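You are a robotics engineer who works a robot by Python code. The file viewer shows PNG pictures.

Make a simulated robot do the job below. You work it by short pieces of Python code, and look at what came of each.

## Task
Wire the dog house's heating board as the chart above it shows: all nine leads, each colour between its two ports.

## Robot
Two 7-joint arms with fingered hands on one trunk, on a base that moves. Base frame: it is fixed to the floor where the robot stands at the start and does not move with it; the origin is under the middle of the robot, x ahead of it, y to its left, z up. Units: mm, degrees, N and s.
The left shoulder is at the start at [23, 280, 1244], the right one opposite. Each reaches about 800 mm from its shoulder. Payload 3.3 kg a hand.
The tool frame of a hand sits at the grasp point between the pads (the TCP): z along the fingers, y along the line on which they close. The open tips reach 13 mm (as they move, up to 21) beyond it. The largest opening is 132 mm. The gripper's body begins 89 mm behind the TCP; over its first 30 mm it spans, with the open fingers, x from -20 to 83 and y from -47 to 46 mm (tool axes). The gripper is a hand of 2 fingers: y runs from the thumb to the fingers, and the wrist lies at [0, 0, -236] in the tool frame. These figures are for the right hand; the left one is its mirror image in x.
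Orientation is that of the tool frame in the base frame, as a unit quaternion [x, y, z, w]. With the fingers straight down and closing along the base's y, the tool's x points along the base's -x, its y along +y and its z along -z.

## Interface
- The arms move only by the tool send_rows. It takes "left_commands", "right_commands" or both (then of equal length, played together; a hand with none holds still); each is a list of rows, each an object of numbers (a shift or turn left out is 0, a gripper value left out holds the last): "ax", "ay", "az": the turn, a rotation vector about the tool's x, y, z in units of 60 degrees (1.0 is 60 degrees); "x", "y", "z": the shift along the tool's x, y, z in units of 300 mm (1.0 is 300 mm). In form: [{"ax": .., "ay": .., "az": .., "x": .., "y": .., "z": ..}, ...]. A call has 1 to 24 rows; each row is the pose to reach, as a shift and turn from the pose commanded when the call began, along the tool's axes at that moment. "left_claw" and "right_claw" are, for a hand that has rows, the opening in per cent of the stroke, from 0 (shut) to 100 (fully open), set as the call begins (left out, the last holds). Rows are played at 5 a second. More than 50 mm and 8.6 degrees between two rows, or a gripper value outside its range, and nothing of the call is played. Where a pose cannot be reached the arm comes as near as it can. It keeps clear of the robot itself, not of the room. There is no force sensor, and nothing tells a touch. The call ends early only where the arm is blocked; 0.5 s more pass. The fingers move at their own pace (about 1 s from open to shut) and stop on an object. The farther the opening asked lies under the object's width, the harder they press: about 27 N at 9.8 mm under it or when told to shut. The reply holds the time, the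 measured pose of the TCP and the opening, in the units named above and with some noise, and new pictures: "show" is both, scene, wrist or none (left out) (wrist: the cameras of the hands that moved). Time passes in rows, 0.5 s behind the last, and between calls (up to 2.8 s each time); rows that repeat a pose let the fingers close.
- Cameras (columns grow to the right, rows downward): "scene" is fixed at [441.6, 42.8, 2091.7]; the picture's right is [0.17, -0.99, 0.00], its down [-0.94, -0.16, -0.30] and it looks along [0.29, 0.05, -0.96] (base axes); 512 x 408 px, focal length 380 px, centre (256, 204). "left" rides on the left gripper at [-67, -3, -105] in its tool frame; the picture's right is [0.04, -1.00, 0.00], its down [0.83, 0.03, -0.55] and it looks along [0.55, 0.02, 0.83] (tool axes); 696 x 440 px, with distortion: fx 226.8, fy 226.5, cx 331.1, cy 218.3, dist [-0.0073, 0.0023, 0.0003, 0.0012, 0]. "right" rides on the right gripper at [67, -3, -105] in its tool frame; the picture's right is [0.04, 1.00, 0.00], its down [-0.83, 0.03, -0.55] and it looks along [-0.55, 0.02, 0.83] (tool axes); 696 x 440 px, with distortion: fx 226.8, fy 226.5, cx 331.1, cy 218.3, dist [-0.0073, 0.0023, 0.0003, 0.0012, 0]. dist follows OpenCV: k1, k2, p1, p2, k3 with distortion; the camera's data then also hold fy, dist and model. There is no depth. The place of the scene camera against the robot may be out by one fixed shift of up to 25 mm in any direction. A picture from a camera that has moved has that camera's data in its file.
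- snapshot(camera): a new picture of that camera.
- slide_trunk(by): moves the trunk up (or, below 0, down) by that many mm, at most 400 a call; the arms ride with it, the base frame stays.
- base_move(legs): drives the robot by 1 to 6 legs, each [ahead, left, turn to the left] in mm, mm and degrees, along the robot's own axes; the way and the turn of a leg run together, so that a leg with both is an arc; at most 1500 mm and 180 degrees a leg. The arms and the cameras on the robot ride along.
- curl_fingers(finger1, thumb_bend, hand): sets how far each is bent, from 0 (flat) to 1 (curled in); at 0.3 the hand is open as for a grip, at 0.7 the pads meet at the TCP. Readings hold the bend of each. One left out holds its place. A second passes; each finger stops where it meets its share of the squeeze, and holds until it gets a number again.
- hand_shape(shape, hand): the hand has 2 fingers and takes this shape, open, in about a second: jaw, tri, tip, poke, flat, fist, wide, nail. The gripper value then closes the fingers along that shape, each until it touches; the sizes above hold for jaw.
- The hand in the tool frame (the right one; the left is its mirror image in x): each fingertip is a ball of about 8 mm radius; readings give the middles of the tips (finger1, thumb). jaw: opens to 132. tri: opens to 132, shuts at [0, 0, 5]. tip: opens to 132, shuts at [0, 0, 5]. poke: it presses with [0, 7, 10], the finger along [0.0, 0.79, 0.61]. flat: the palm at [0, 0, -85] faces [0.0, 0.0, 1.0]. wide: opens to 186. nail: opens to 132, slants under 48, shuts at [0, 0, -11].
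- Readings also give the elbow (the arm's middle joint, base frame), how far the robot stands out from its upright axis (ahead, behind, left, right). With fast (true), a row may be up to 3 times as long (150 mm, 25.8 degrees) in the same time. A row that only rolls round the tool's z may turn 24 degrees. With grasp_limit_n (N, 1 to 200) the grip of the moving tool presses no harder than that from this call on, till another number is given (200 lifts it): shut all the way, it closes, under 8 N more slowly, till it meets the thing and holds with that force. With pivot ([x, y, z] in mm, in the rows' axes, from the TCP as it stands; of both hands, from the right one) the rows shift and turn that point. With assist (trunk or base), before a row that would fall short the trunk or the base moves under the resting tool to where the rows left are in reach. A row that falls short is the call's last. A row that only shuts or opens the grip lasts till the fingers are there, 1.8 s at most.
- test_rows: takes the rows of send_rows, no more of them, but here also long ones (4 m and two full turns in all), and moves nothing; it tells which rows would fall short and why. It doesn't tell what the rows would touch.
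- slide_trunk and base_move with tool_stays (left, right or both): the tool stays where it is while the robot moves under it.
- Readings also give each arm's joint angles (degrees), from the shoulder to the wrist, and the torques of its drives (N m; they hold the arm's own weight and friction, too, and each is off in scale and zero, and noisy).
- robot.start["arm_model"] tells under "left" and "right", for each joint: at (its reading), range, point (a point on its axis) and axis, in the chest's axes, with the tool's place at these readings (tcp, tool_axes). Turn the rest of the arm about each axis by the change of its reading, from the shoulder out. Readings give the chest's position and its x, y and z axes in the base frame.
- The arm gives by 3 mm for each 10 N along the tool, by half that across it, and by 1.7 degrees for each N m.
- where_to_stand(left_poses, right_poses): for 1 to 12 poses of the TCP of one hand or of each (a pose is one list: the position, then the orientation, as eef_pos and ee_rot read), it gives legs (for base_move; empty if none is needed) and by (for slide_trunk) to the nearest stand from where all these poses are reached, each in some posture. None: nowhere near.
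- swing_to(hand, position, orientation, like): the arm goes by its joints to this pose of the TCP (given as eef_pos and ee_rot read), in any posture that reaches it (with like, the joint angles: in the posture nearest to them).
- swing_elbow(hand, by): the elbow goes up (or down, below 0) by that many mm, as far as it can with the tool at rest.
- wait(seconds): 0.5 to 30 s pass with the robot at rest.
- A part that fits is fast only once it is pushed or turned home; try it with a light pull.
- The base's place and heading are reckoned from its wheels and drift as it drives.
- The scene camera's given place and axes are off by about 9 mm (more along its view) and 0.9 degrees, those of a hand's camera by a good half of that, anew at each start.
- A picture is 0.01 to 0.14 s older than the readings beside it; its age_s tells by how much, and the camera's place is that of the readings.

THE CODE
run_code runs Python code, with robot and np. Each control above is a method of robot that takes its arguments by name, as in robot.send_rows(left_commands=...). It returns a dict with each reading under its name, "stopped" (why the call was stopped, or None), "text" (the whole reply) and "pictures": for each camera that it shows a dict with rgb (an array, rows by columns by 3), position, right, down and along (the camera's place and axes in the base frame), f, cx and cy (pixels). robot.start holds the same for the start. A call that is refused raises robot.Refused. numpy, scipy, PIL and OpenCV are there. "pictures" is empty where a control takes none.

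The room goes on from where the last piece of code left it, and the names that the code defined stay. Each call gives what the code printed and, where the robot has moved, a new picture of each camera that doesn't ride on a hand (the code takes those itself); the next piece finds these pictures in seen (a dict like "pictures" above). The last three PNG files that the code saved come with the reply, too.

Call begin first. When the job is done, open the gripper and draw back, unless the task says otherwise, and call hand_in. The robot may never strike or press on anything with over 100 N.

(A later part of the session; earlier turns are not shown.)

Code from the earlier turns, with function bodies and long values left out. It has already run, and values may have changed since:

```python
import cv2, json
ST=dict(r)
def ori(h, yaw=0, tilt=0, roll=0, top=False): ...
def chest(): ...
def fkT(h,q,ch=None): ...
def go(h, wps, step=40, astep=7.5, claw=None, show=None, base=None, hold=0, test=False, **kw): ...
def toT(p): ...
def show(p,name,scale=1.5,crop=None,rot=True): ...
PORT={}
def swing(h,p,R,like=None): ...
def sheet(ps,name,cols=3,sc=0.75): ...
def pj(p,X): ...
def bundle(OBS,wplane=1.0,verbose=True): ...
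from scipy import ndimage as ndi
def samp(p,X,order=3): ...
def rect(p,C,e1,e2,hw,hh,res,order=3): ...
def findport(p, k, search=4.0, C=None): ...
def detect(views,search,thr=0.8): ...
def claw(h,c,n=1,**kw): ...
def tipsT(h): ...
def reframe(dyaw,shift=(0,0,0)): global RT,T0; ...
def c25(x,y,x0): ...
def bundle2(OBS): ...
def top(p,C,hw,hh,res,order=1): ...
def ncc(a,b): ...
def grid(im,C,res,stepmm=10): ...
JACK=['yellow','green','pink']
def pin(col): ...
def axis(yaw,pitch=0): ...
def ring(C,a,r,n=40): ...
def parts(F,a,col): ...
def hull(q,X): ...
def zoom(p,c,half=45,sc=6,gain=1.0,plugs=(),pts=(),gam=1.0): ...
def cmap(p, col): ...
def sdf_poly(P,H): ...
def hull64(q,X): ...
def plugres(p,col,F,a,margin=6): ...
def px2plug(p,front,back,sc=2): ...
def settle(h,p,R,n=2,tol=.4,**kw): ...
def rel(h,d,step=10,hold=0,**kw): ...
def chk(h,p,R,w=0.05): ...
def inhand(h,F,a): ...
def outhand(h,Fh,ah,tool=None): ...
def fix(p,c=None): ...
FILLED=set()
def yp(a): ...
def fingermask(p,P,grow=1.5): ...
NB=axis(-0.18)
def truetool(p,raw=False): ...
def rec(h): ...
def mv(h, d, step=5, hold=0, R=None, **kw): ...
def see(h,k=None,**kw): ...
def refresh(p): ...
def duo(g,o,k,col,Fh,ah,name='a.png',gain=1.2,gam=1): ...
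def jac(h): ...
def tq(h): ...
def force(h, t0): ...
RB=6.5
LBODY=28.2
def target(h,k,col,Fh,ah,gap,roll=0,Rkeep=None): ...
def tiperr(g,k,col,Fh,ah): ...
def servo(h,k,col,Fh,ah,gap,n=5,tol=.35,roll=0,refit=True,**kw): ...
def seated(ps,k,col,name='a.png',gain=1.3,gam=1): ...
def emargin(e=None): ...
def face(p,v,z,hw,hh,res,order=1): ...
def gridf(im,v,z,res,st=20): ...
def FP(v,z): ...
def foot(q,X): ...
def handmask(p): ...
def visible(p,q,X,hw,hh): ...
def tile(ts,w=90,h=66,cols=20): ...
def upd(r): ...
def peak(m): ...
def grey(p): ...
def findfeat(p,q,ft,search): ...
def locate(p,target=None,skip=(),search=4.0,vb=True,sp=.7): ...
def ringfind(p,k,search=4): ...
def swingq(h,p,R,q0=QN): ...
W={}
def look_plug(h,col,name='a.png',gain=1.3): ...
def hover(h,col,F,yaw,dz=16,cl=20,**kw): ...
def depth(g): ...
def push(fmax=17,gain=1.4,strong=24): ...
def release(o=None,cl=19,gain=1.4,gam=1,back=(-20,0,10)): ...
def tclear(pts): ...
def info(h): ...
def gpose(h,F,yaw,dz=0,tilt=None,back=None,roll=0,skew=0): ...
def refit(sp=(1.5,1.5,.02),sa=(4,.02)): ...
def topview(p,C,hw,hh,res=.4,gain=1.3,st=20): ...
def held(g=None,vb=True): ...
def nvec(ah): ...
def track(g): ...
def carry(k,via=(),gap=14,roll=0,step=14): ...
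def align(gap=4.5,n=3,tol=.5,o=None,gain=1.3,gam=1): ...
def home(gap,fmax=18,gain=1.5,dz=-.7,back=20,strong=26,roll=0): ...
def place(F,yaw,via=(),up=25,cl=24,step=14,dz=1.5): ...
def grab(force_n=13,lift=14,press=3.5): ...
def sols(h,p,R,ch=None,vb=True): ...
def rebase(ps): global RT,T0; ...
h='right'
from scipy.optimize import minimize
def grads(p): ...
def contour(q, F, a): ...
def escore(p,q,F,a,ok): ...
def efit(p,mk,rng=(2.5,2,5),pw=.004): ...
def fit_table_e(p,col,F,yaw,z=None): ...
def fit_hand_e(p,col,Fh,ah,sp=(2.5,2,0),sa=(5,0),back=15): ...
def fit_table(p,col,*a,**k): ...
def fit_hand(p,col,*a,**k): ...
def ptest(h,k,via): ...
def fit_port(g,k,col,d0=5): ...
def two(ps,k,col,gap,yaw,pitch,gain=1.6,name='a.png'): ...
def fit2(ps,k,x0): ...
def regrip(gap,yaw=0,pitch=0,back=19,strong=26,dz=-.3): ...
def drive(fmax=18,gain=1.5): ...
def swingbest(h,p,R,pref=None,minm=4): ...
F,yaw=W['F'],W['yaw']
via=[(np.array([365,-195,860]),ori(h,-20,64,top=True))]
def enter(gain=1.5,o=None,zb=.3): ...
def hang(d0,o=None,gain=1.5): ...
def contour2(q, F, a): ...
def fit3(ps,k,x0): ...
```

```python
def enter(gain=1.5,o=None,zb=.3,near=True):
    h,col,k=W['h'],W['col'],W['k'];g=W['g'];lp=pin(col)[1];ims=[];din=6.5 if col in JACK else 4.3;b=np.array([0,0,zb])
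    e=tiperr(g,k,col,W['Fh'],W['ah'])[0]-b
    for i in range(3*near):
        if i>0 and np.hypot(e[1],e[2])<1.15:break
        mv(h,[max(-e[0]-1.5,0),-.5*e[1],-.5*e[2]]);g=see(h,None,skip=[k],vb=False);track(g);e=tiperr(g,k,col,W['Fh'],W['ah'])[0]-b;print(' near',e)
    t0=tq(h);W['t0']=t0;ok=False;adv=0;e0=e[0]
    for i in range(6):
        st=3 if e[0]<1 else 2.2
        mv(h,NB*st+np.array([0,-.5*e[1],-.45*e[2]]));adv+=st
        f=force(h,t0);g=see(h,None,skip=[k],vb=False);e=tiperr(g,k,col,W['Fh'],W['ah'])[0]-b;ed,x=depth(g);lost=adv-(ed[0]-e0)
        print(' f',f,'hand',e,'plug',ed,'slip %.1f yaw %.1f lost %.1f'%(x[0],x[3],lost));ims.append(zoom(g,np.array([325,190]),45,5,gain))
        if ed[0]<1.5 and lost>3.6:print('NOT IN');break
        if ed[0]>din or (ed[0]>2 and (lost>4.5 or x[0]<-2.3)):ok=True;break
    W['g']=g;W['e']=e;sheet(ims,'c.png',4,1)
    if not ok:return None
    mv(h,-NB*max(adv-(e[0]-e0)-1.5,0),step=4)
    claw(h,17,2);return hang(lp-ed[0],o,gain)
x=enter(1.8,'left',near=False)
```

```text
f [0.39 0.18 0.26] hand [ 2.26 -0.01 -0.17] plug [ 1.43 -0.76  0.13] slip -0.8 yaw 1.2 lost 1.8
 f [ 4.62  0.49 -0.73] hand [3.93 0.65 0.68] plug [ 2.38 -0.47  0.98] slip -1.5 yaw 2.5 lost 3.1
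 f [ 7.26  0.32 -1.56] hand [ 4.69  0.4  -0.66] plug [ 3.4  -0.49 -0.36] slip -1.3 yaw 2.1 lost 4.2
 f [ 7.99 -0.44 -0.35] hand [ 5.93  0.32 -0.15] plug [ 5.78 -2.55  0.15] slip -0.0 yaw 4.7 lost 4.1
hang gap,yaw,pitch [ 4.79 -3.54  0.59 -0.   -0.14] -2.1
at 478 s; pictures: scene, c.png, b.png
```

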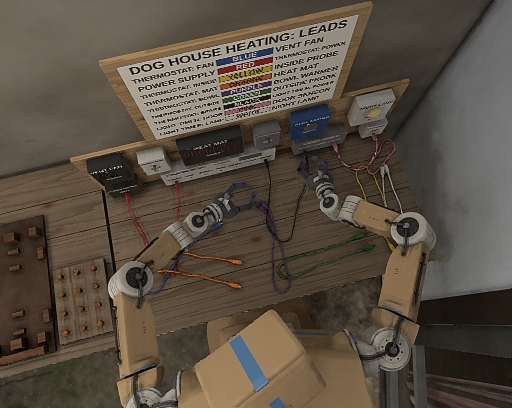

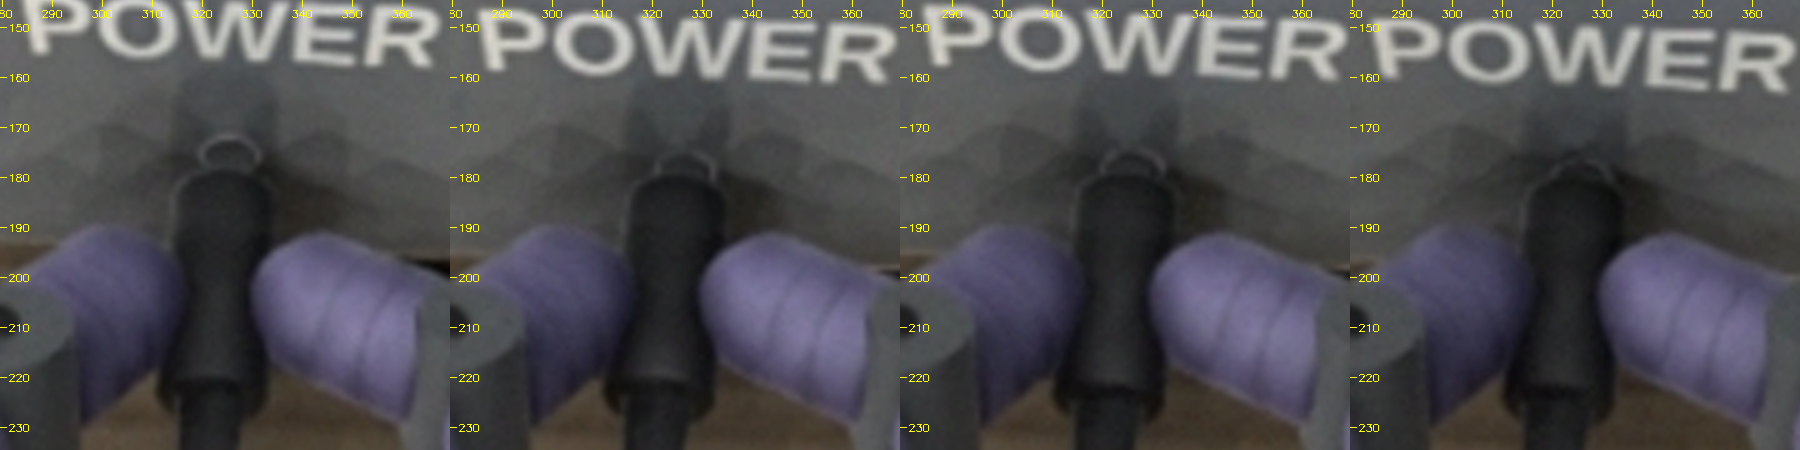

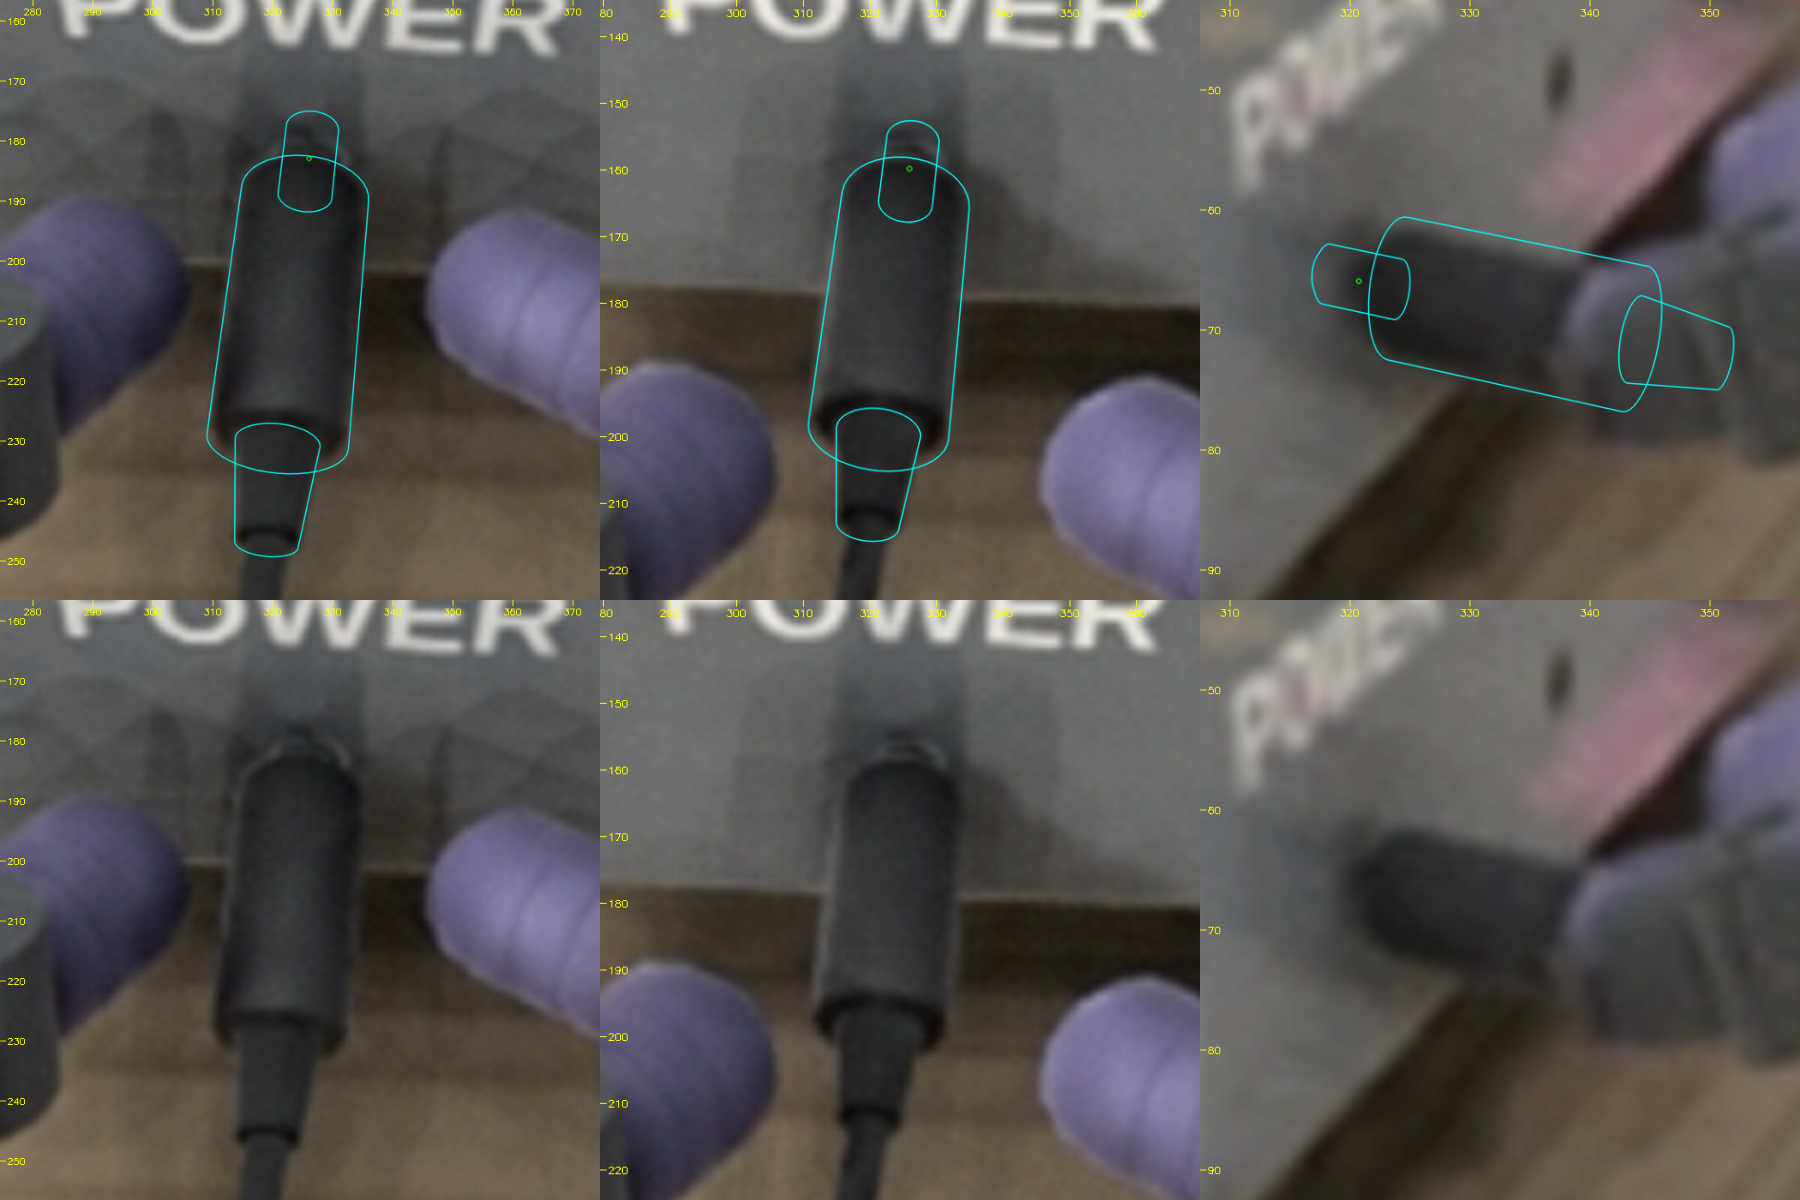

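```python
def release(o=None,cl=18,gain=1.5,gam=1,back=(-22,0,10)):
    h,col,k=W['h'],W['col'],W['k']
    over=W['adv']-(W['e'][0]-W['e0']);mv(h,-NB*max(over-2.5,0),step=4);print('unloaded',round(over,1),force(h,W['t0']))
    claw(h,cl,3);FILLED.add(k);ps=[see(h,vb=False)];mv(h,back,step=8,hold=1)
    g=see(h,vb=False);W['g']=g;ps.append(g);x=fit3(ps,k,[0,0,0,0,0]);ps=[g]+([see(o,vb=False)] if o else [])
    ims=[]
    for p in ps:
        q=fix(p);d=(PORT[k]-q['position'])@q['along'];half=int(np.clip(round(30*227/d/5)*5,15,60));sc=500//(2*half)+1
        for ov in(1,0):ims.append(cv2.resize(zoom(p,pj(q,PORT[k]-12*NB),half,sc,gain,[(PORT[k],NB,col)]*ov,(),gam),(440,440)))
    sheet(ims,'b.png',len(ims),1)
def finish(x,o=None,gain=1.5,**kw):
    regrip(x[0],x[1],x[2] if abs(x[2])>2.5 else 0,**kw)
    ok=drive(gain=gain)
    if ok:release(o,gain=gain)
    return ok
finish(x,'left',1.8)
```

```text
regrip off [ 0.2  -0.44  0.18] 13
closed [-1.71 -0.48 -0.25] 11.1
levelled (array([ 4.47,  0.22, -0.23]), array([-0.15, -0.12])) [-1.16  0.18 -0.91]
 f [10.44  0.98 -3.55] hand [-4.34  0.37 -0.82] plug gap 5.4 slip -1.1
 f [20.4   0.03 -4.92] hand [-3.28  0.3  -1.54] plug gap 4.9 slip -1.7
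 f [27.5   0.45 -6.21] hand [-2.28  0.6  -1.92] plug gap 4.4 slip -2.1
 f [18.48  0.08 -3.29] hand [ 1.46  1.18 -1.03] plug gap 0.3 slip -1.8
unloaded 6.5 [ 7.78 -1.36 -1.72]
hang gap,yaw,pitch [ 0.85  1.24  0.3  -0.12 -0.01] -1.45
at 488 s; pictures: scene, a.png, b.png
```

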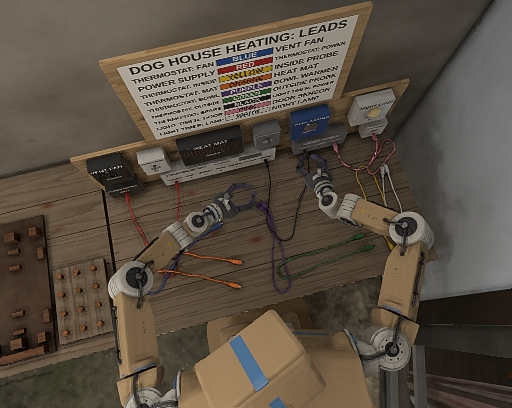

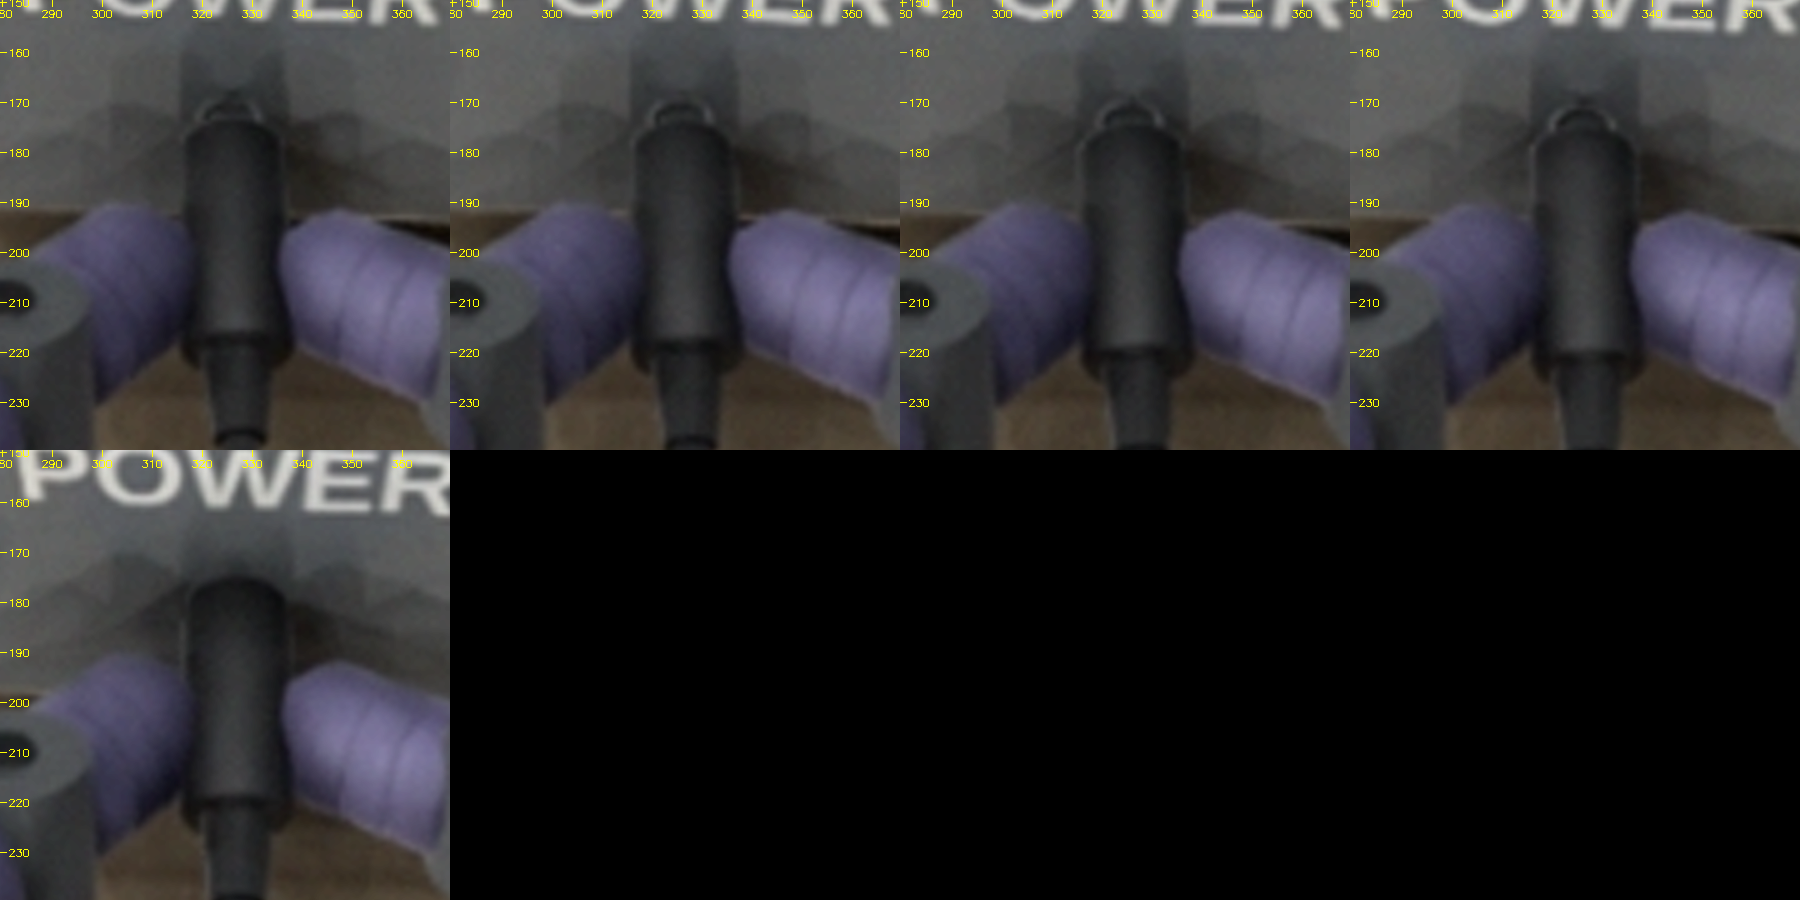

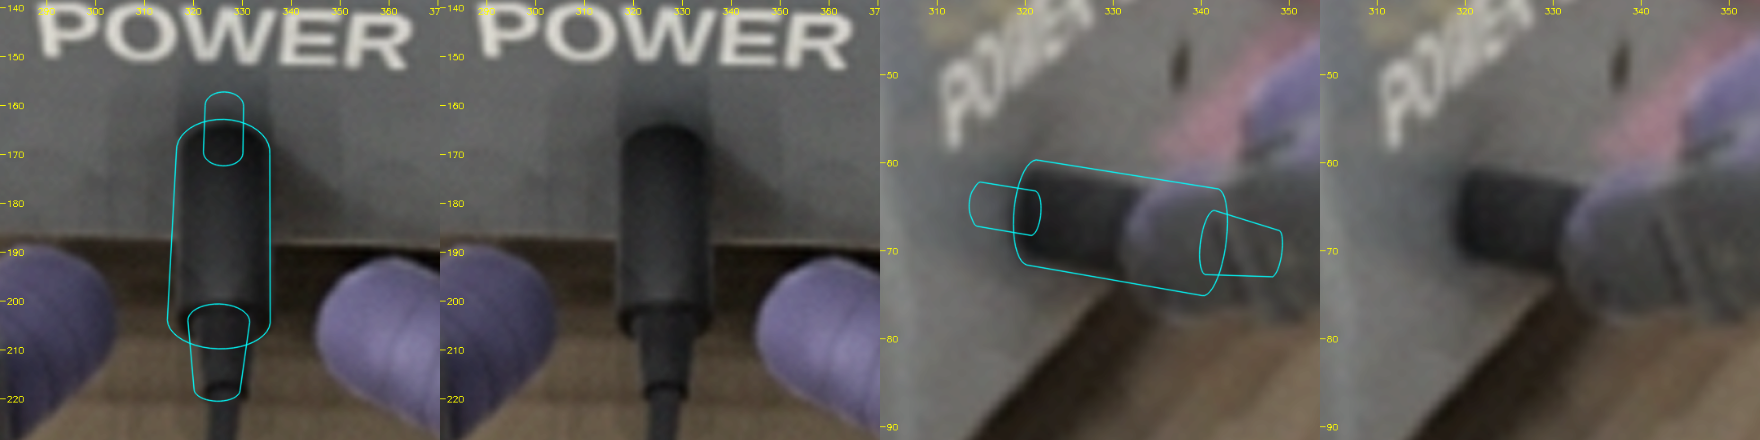

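```python
def drive(fmax=18,gain=1.5):
    h,col,k=W['h'],W['col'],W['k'];g=W['g'];t0=W['t0'];lp=pin(col)[1];e=tiperr(g,k,col,W['Fh'],W['ah'])[0];W['adv']=0;W['e0']=e[0];ok=False
    ims=[zoom(g,np.array([325,195]),45,5,gain)];last=lp-e[0];fl=0
    for i in range(10):
        st=3.5 if i<2 else 2.5
        mv(h,NB*st+np.array([0,-.35*e[1],.12*st-.45*e[2]]));W['adv']+=st
        f=force(h,t0);g=see(h,None,skip=[k],vb=False);e,a=tiperr(g,k,col,W['Fh'],W['ah']);ed,x=depth(g);gp=lp-ed[0]
        print(' f',f,'hand',e-[lp,0,0],'plug gap %.1f slip %.1f'%(gp,x[0]));ims.append(zoom(g,np.array([325,195]),45,5,gain))
        if f[0]>fmax and f[0]>fl+1.5 and gp<1.2 and last-gp<.7:ok=True;break
        if f[0]>fmax+12 or e[0]>lp+6 or abs(e[2])>2.5:print('STOP');break
        last=gp;fl=f[0]
    W['g']=g;W['e']=e;sheet(ims,'a.png',4,1);return ok
finish([.8,0,0],'left',1.8)
```

```text
regrip off [ 0.22  0.47 -0.1 ] 13
closed [-0.62 -1.37 -0.24] 10.2
 f [10.72 -1.07 -4.01] hand [-0.26 -0.01 -0.24] plug gap 0.7 slip -0.4
 f [17.2  -1.51 -4.85] hand [ 0.26  0.05 -0.47] plug gap 0.4 slip -0.7
 f [20.79 -1.02 -5.17] hand [ 0.69  0.3  -0.74] plug gap 0.5 slip -1.2
unloaded 8.0 [ 4.84 -2.66  0.32]
hang gap,yaw,pitch [ 0.82  1.94 -0.88 -0.11 -0.02] -1.45
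at 496 s; pictures: scene, a.png, b.png
```

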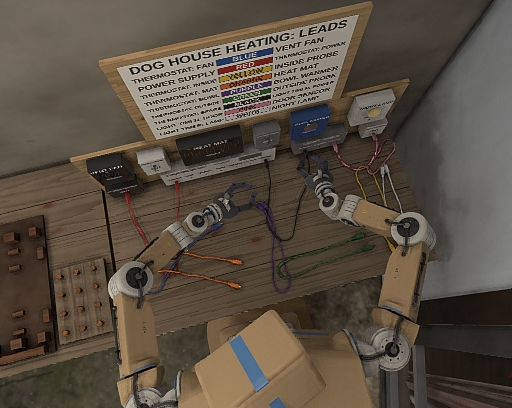

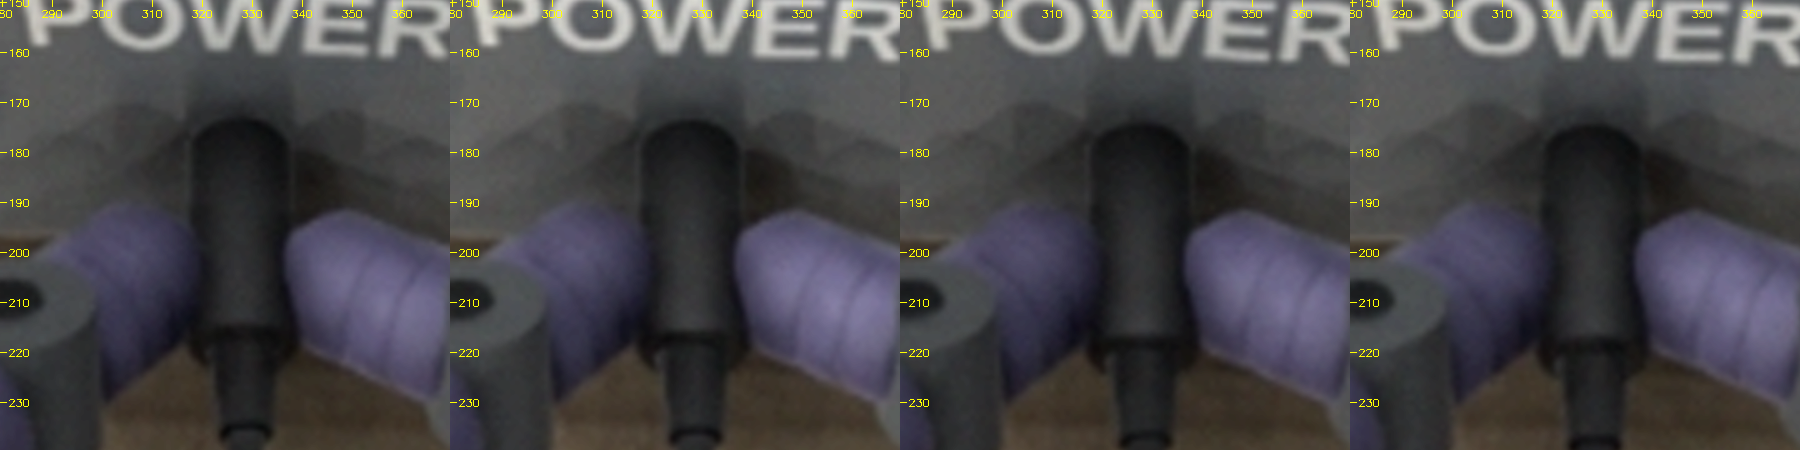

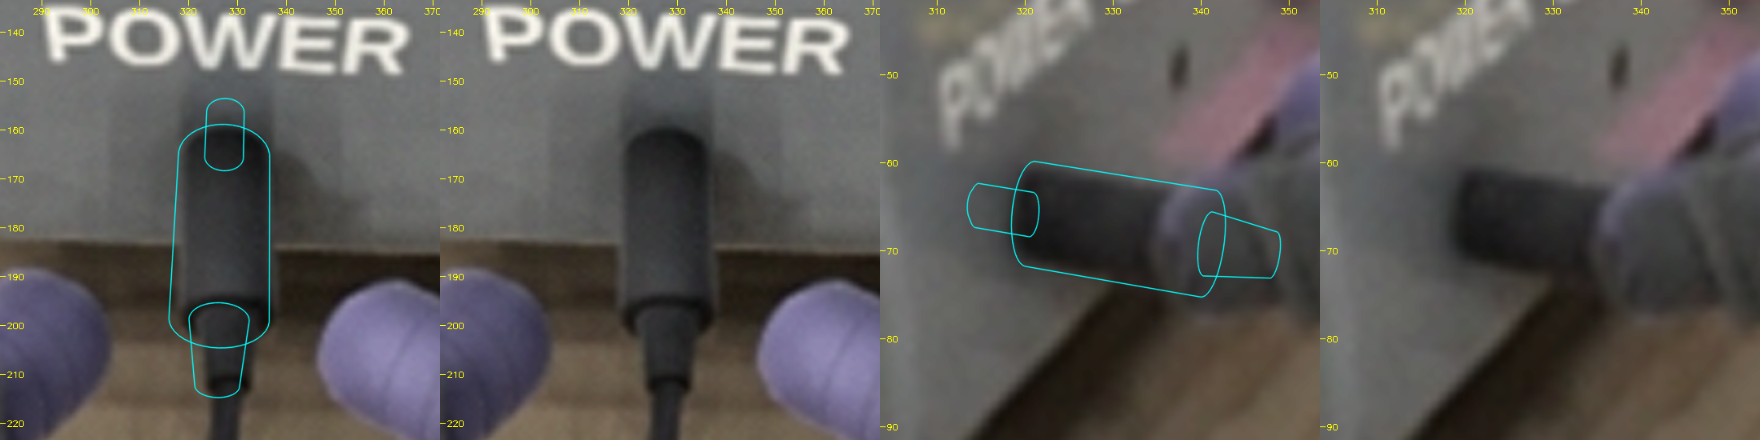

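```python
mv(h,[-35,0,55],step=15)
go('left',[(np.array([330,200,960]),ori('left',-40,55,top=True)),(np.array([230,230,1010]),ori('left',-10,30,top=True))],claw=100,step=35,hold=2);info('left');AL=rec('left')
go(h,(np.array([230,-170,1010]),ori(h,0,30,top=True)),claw=100,step=35,hold=2);info(h);AR=rec(h)
show(AL,'a.png',2,rot=False);show(AR,'b.png',2,rot=False)
```

```text
left p [ 227.  234. 1011.] z [ 0.49 -0.09 -0.87] w 131.7 q [ 137   11 -113  118  -61    3  -82] elb [  41.  445. 1351.] table 349 
right p [ 229. -170. 1006.] z [ 0.5   0.   -0.87] w 132.0 q [ 136   47 -117  124  -70   -1 -107] elb [ -29. -341. 1295.] table 337 wall 162
at 502 s; pictures: scene, a.png, b.png
```

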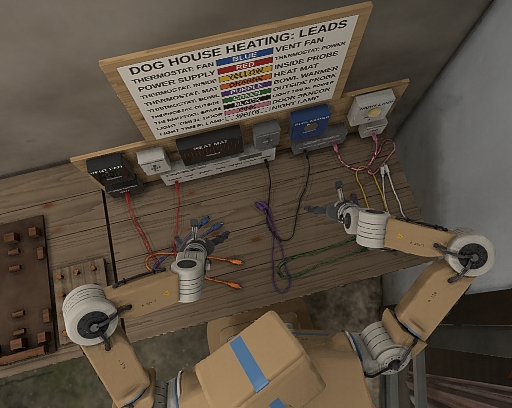

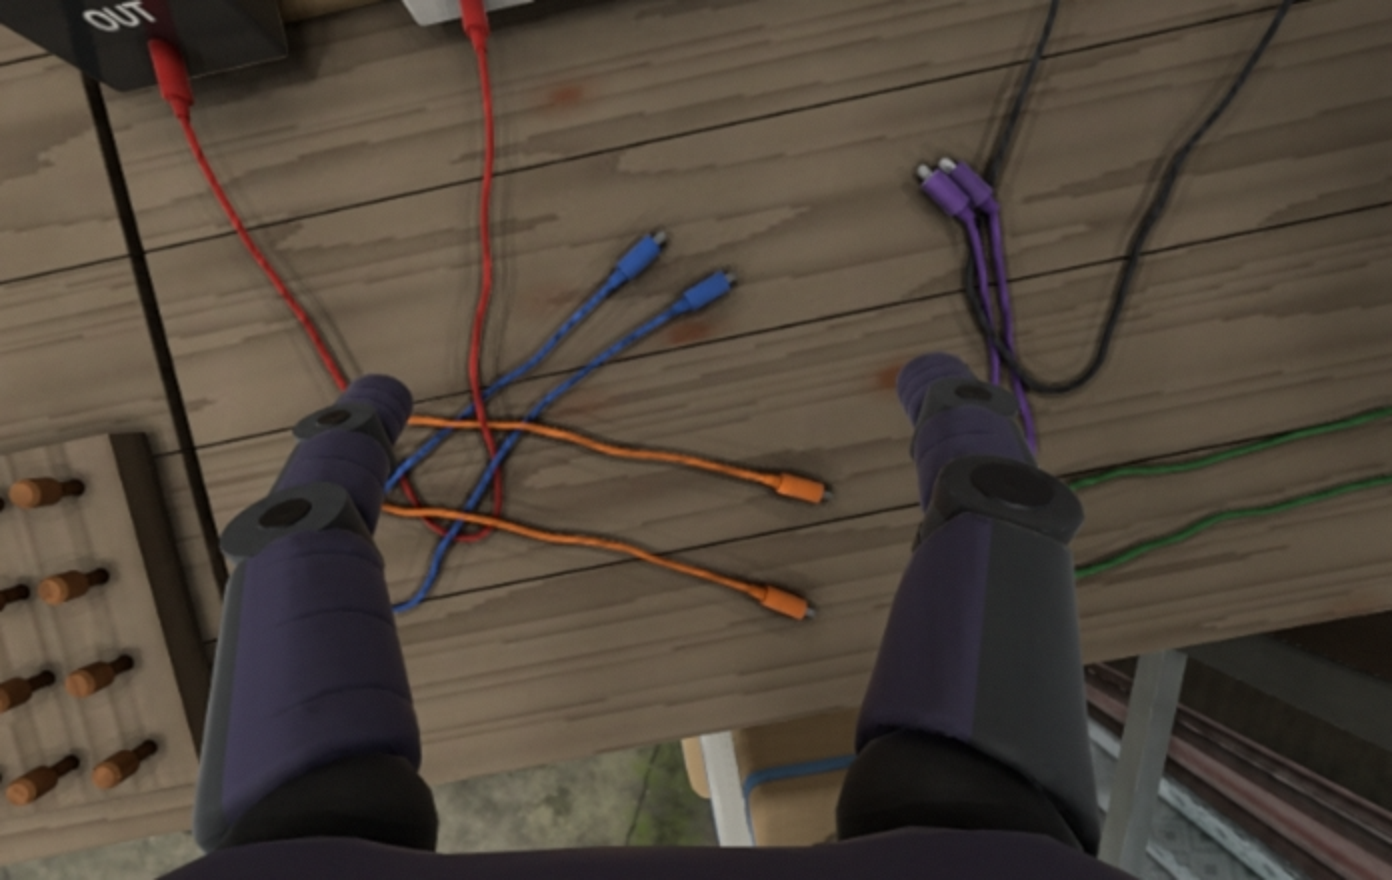

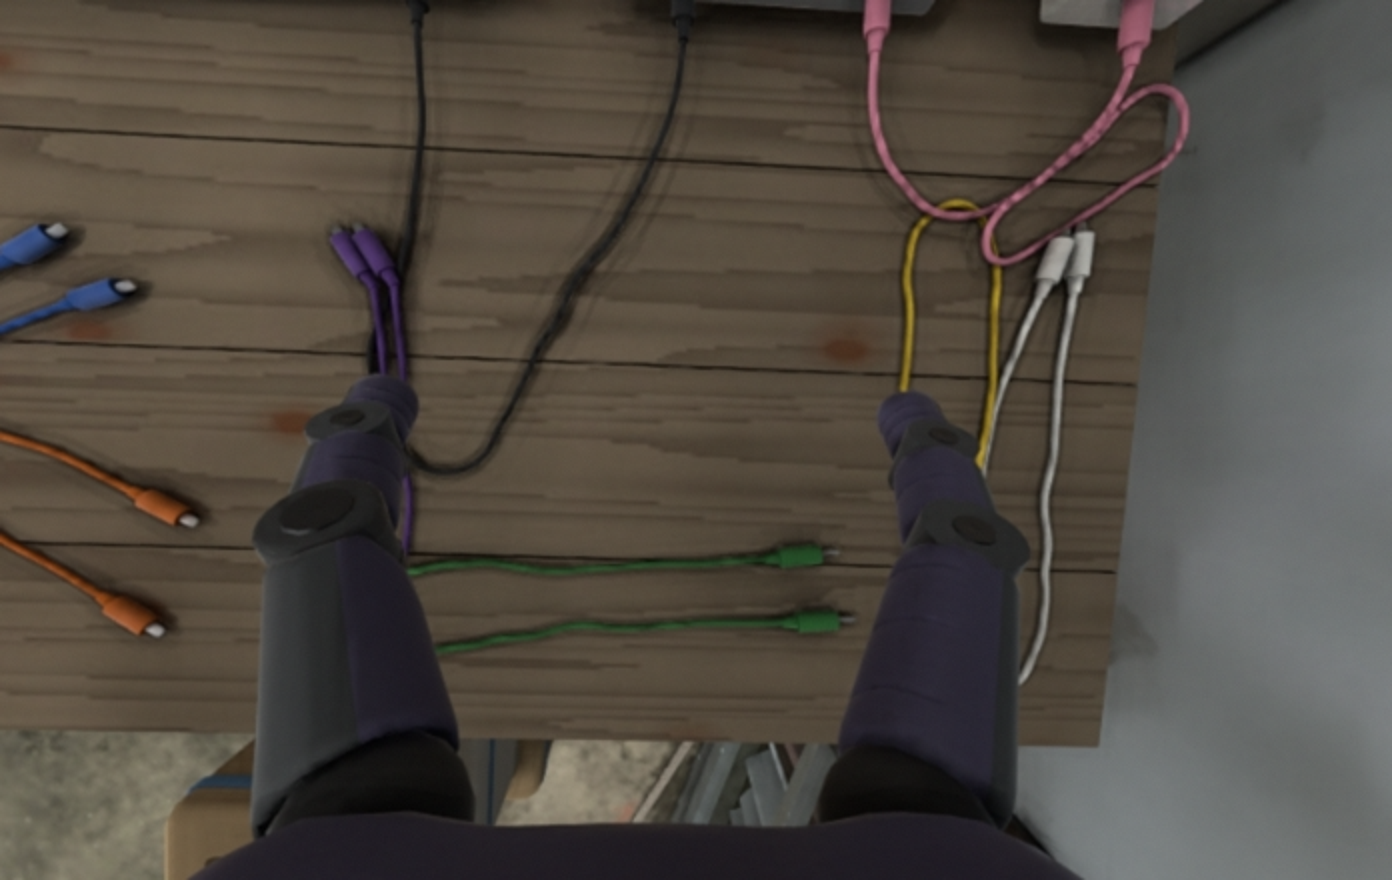

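```python
import inspect
AL=rec('left');AR=rec('right')
show(AL,'a.png',2,rot=False);show(AR,'b.png',2,rot=False)
s=robot.snapshot(camera='scene')
from PIL import Image
Image.fromarray(s['pictures']['scene']['rgb']).resize((1024,816)).save('c.png')
info('left');info('right')
```

```text
left p [ 227.  234. 1010.] z [ 0.49 -0.09 -0.87] w 131.7 q [ 137   11 -114  117  -61    3  -83] elb [  41.  445. 1351.] table 348 
right p [ 229. -170. 1006.] z [ 0.5   0.   -0.87] w 132.0 q [ 136   47 -117  124  -70   -1 -107] elb [ -29. -341. 1295.] table 337 wall 162
at 502 s; pictures: a.png, b.png, c.png
```

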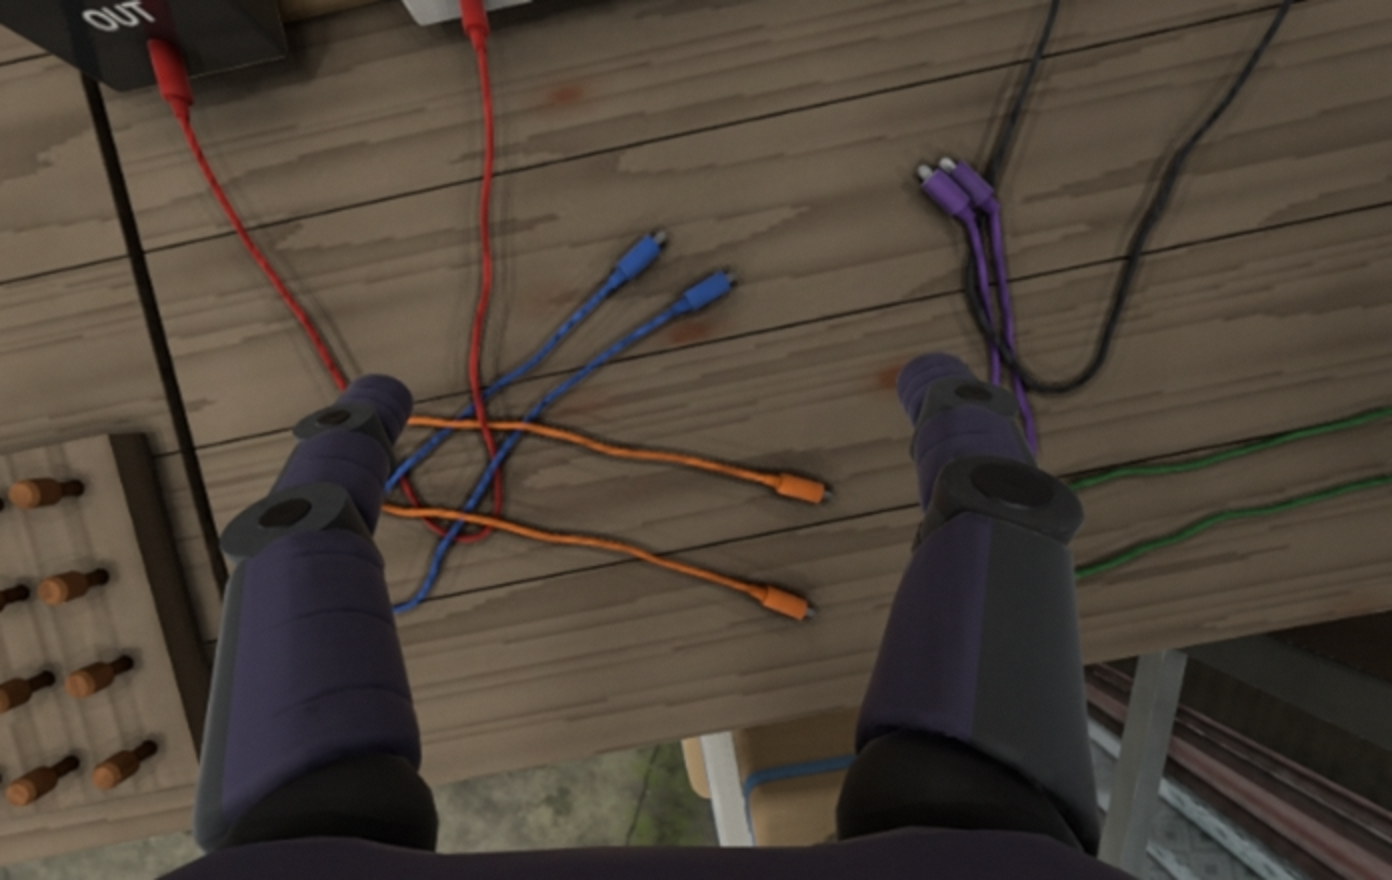

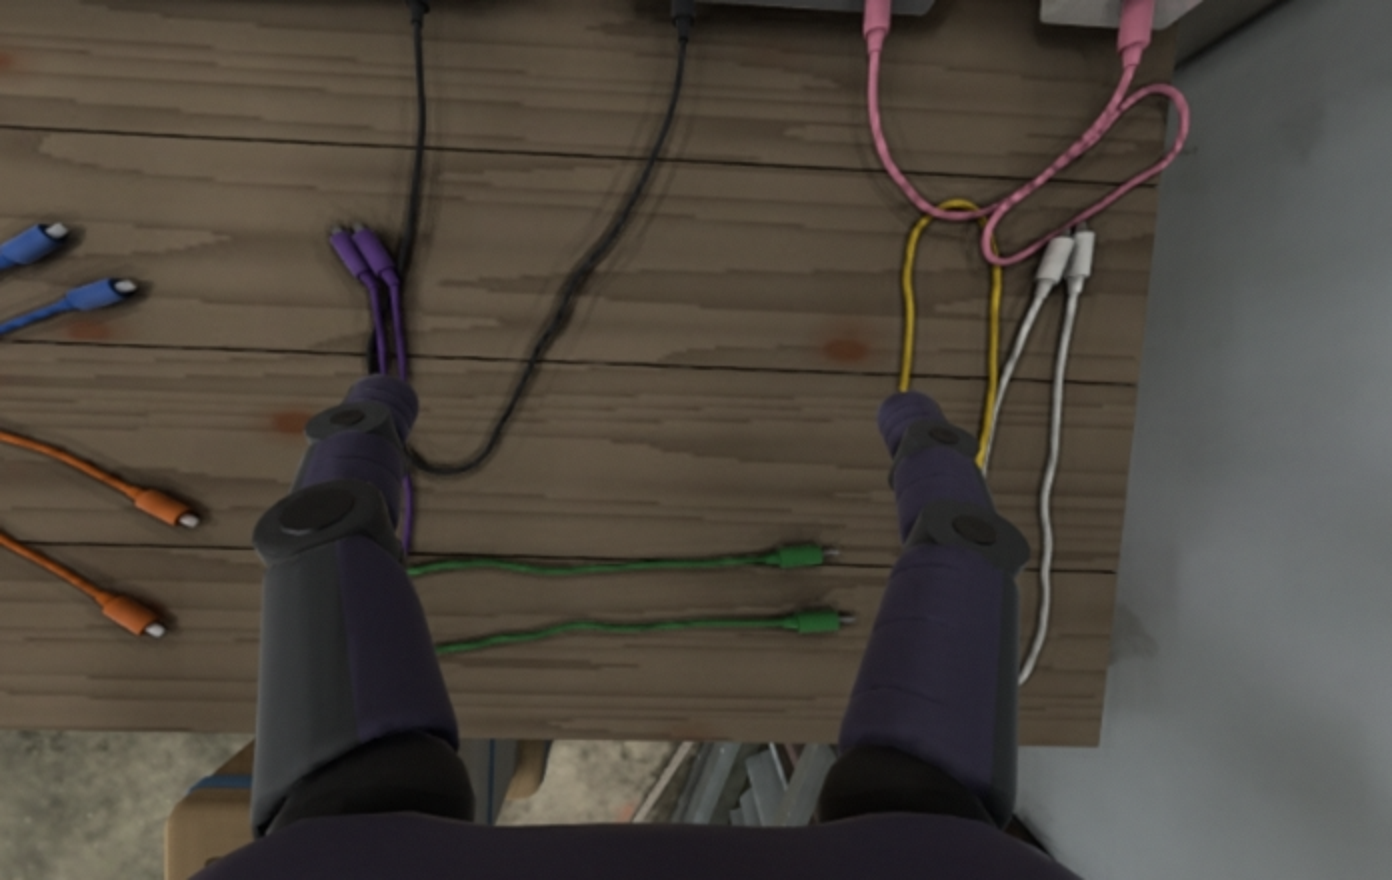

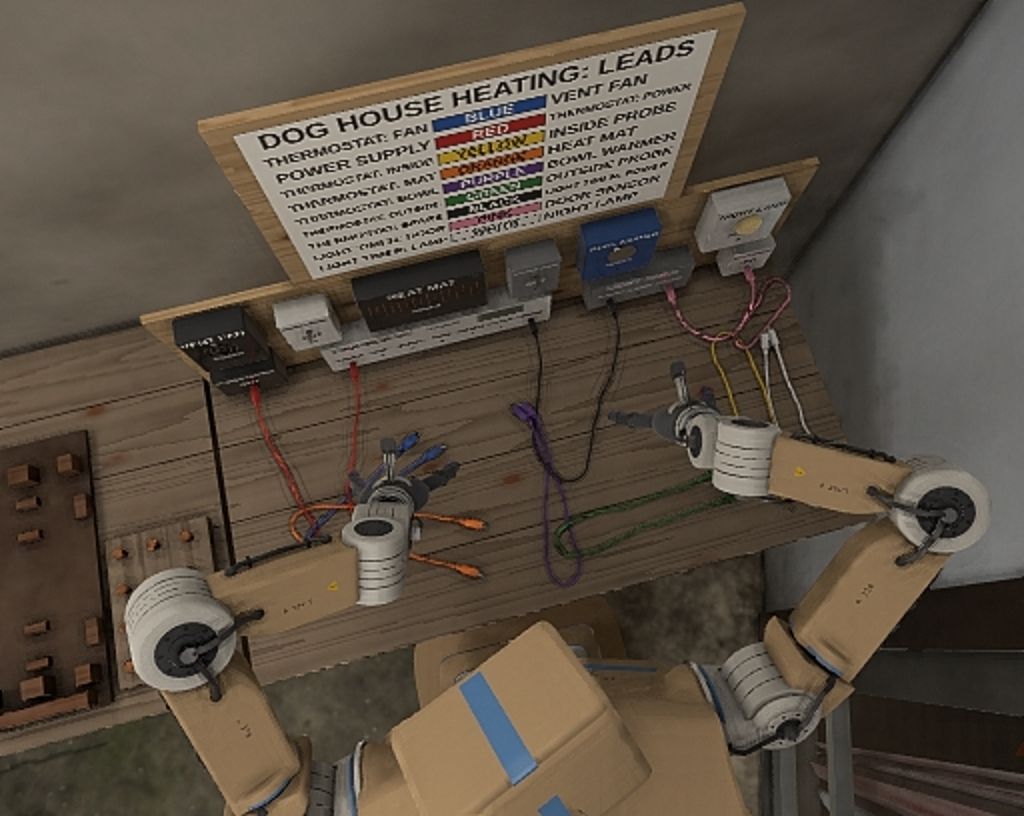

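```python
F,yaw=px2plug(AL,(657,242),(621,273));print(F,yaw)
F,yaw,e=fit_table(AL,'blue',F,yaw);print(F,yaw,e)
print(chest()); print(fkT('left',ST['left_joint angles'])[2].round(0))
sols('left',*gpose('left',F,yaw,0))
for k in ['tfan','tbowl','tmat']:
    P,R=target('left',k,'red',np.array([-5,0,21]),np.array([-.44,0,.9]),0);print(k,P);sols('left',P+NB*12,R)
```

```text
[331.12 214.59 826.1 ] -61.71853933327791
[330.95 217.19 826.1 ] -58.38001811959906 0.10199468509671068
(array([-196.68,  140.3 , 1153.3 ]), array([[ 1.  ,  0.03,  0.04],
       [-0.03,  1.  , -0.  ],
       [-0.04,  0.  ,  1.  ]]))
[[-175.  352. 1154.]
 [-173.  418. 1154.]
 [-112.  433. 1215.]
 [  42.  442. 1352.]
 [  68.  259. 1276.]
 [ 106.  252. 1216.]
 [ 133.  247. 1169.]]
   [ 31.  23. -18.  83. -57. -12. 121.] elb [-16. 520. 930.] margin 27 table 55 
   [ 40.  36. -46.  86. -37.  -2. 136.] elb [ -1. 569. 972.] margin 36 table 66 
   [ 52.  42. -69.  88. -22.   3. 147.] elb [  17.  588. 1011.] margin 25 table 66 
tfan [447.69 129.29 869.48]
   [  79.  -14. -106.   40.  -25.  -48. -145.] elb [  92.  316. 1082.] margin 9 table 105 
   [ 58. -14. -68.  41.  21. -51. 143.] elb [  59.  316. 1008.] margin 9 table 96 
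   [  84.  -19. -121.   36.  -33.  -39. -125.] elb [  86.  293. 1099.] margin 4 table 105 
tbowl [447.86 183.15 869.35]
   [  83.   -2. -110.   57.  -27.  -51. -138.] elb [ 110.  373. 1097.] margin 21 table 105 
   [ 53.  -4. -63.  57.  24. -53. 133.] elb [ 56. 369. 980.] margin 19 table 87 
   [ 47.  -9. -50.  56.  31. -47. 115.] elb [ 39. 344. 967.] margin 14 table 84 
   [  90.   -9. -128.   55.  -35.  -42. -113.] elb [ 108.  341. 1128.] margin 14 table 105 
tmat [448.03 237.13 869.36]
   [  85.    8. -113.   68.  -25.  -51. -136.] elb [ 116.  425. 1108.] margin 31 table 105 
   [ 48.   4. -56.  68.  23. -53. 127.] elb [ 46. 411. 960.] margin 27 table 84 
   [ 41.  -4. -41.  67.  29. -47. 106.] elb [ 25. 376. 943.] margin 19 table 68 
   [  94.   -0. -131.   67.  -31.  -44. -112.] elb [ 118.  387. 1146.] margin 16 table 105 
at 502 s; pictures: none, as the robot has not moved
```

```python
r=upd(robot.base_move(legs=[[1,-70,0]]));print(r['text'][:200])
print(chest()[0]);info('left');info('right')
F=np.array([331,217.2,826.1]);yaw=-58.4
sols('left',*gpose('left',F,yaw,80))
P,R=target('left','tfan','red',np.array([-5,0,21]),np.array([-.44,0,.9]),0);print('tfan');sols('left',P+NB*12,R)
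print('via');sols('left',np.array([370,170,880]),ori('left',-30,64,top=True))
```

```text
clock: 503.9
left_eef_pos: [676.5, 199.9, 1009.9]
left_ee_rot: [-0.126, 0.958, 0.033, 0.257]
left_width: 131.7
left_shape: jaw
left_bend: [0.3, 0.3]
left_fingertips: [[0.2, 73.8, 5.4], [0.4, -74.3, 4.
[-196.74   68.34 1152.8 ]
left p [ 226.  161. 1010.] z [ 0.49 -0.08 -0.87] w 131.7 q [ 137   11 -113  117  -61    3  -83] elb [  40.  376. 1353.] table 348 
right p [ 229. -242. 1007.] z [ 0.5   0.01 -0.87] w 132.0 q [ 137   47 -117  125  -70   -1 -107] elb [ -30. -413. 1296.] table 336 wall 90
   [ 38.  39. -20.  91. -62.  -2. 138.] elb [-10. 517. 982.] margin 22 table 107 
   [ 50.  52. -49.  95. -40.   7. 149.] elb [  -9.  557. 1037.] margin 23 table 146 
   [ 62.  56. -70.  96. -27.  10. 156.] elb [  -3.  568. 1071.] margin 16 table 146 
tfan
   [  84.    1. -111.   61.  -27.  -51. -137.] elb [ 113.  319. 1101.] margin 24 table 105 
   [ 51.  -1. -60.  61.  24. -53. 131.] elb [ 53. 312. 972.] margin 22 table 86 
   [ 45.  -7. -47.  60.  31. -47. 112.] elb [ 35. 284. 958.] margin 16 table 83 
   [  92.   -6. -129.   59.  -34.  -42. -112.] elb [ 112.  284. 1135.] margin 17 table 105 
via
   [  92.   32. -127.  100.    9.  -36. -167.] elb [  89.  475. 1138.] margin 5 table 116 
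   [ 25.  11. -16.  98. -33. -45. 123.] elb [-34. 392. 901.] margin 34 table 26 
   [ 45.  34. -55. 100. -17. -38. 153.] elb [ 16. 483. 978.] margin 19 table 103
at 504 s; pictures: scene
```

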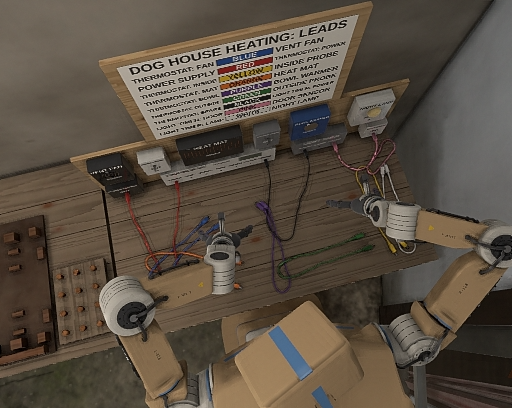

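```python
swingq('left',*gpose('left',F,yaw,90),[48,48,-48,94,-42,5,147]);info('left')
pl=rec('left');locate(pl,search=9,sp=5);print(pl['n'],pl['d'])
hover('left','blue',F,yaw,cl=19,back=18)
via=[(np.array([370,170,880]),ori('left',-30,64,top=True))]
ptest('left','tfan',via)
```

```text
plan [ 45.  48. -37.  95. -50.   4. 146.] 0.0 [  -9.  546. 1018.] 26
left p [319. 237. 921.] z [ 0.47 -0.76 -0.44] w 131.7 q [ 46  48 -38  96 -48   3 148] elb [  -6.  554. 1021.] table 146 
left p [319. 237. 921.] z [ 0.47 -0.76 -0.44] w 131.7 q [ 46  48 -38  96 -48   3 148] elb [  -6.  554. 1021.] table 146 
left loc [-1.23  1.59  0.35] [ 0.08 -0.02 -0.16] n 21 rms 0.06 []
21 [ 0.24  1.54 -1.32  0.08 -0.02 -0.16]
left p [319. 236. 847.] z [ 0.47 -0.77 -0.44] w 30.7 q [ 39  44 -41  88 -42   6 137] elb [-18. 537. 990.] table 86 
plug [331.6  217.02 826.1 ] -58.6 res 0.15 n 5
every row is in reach
at 510 s; pictures: scene, a.png
```

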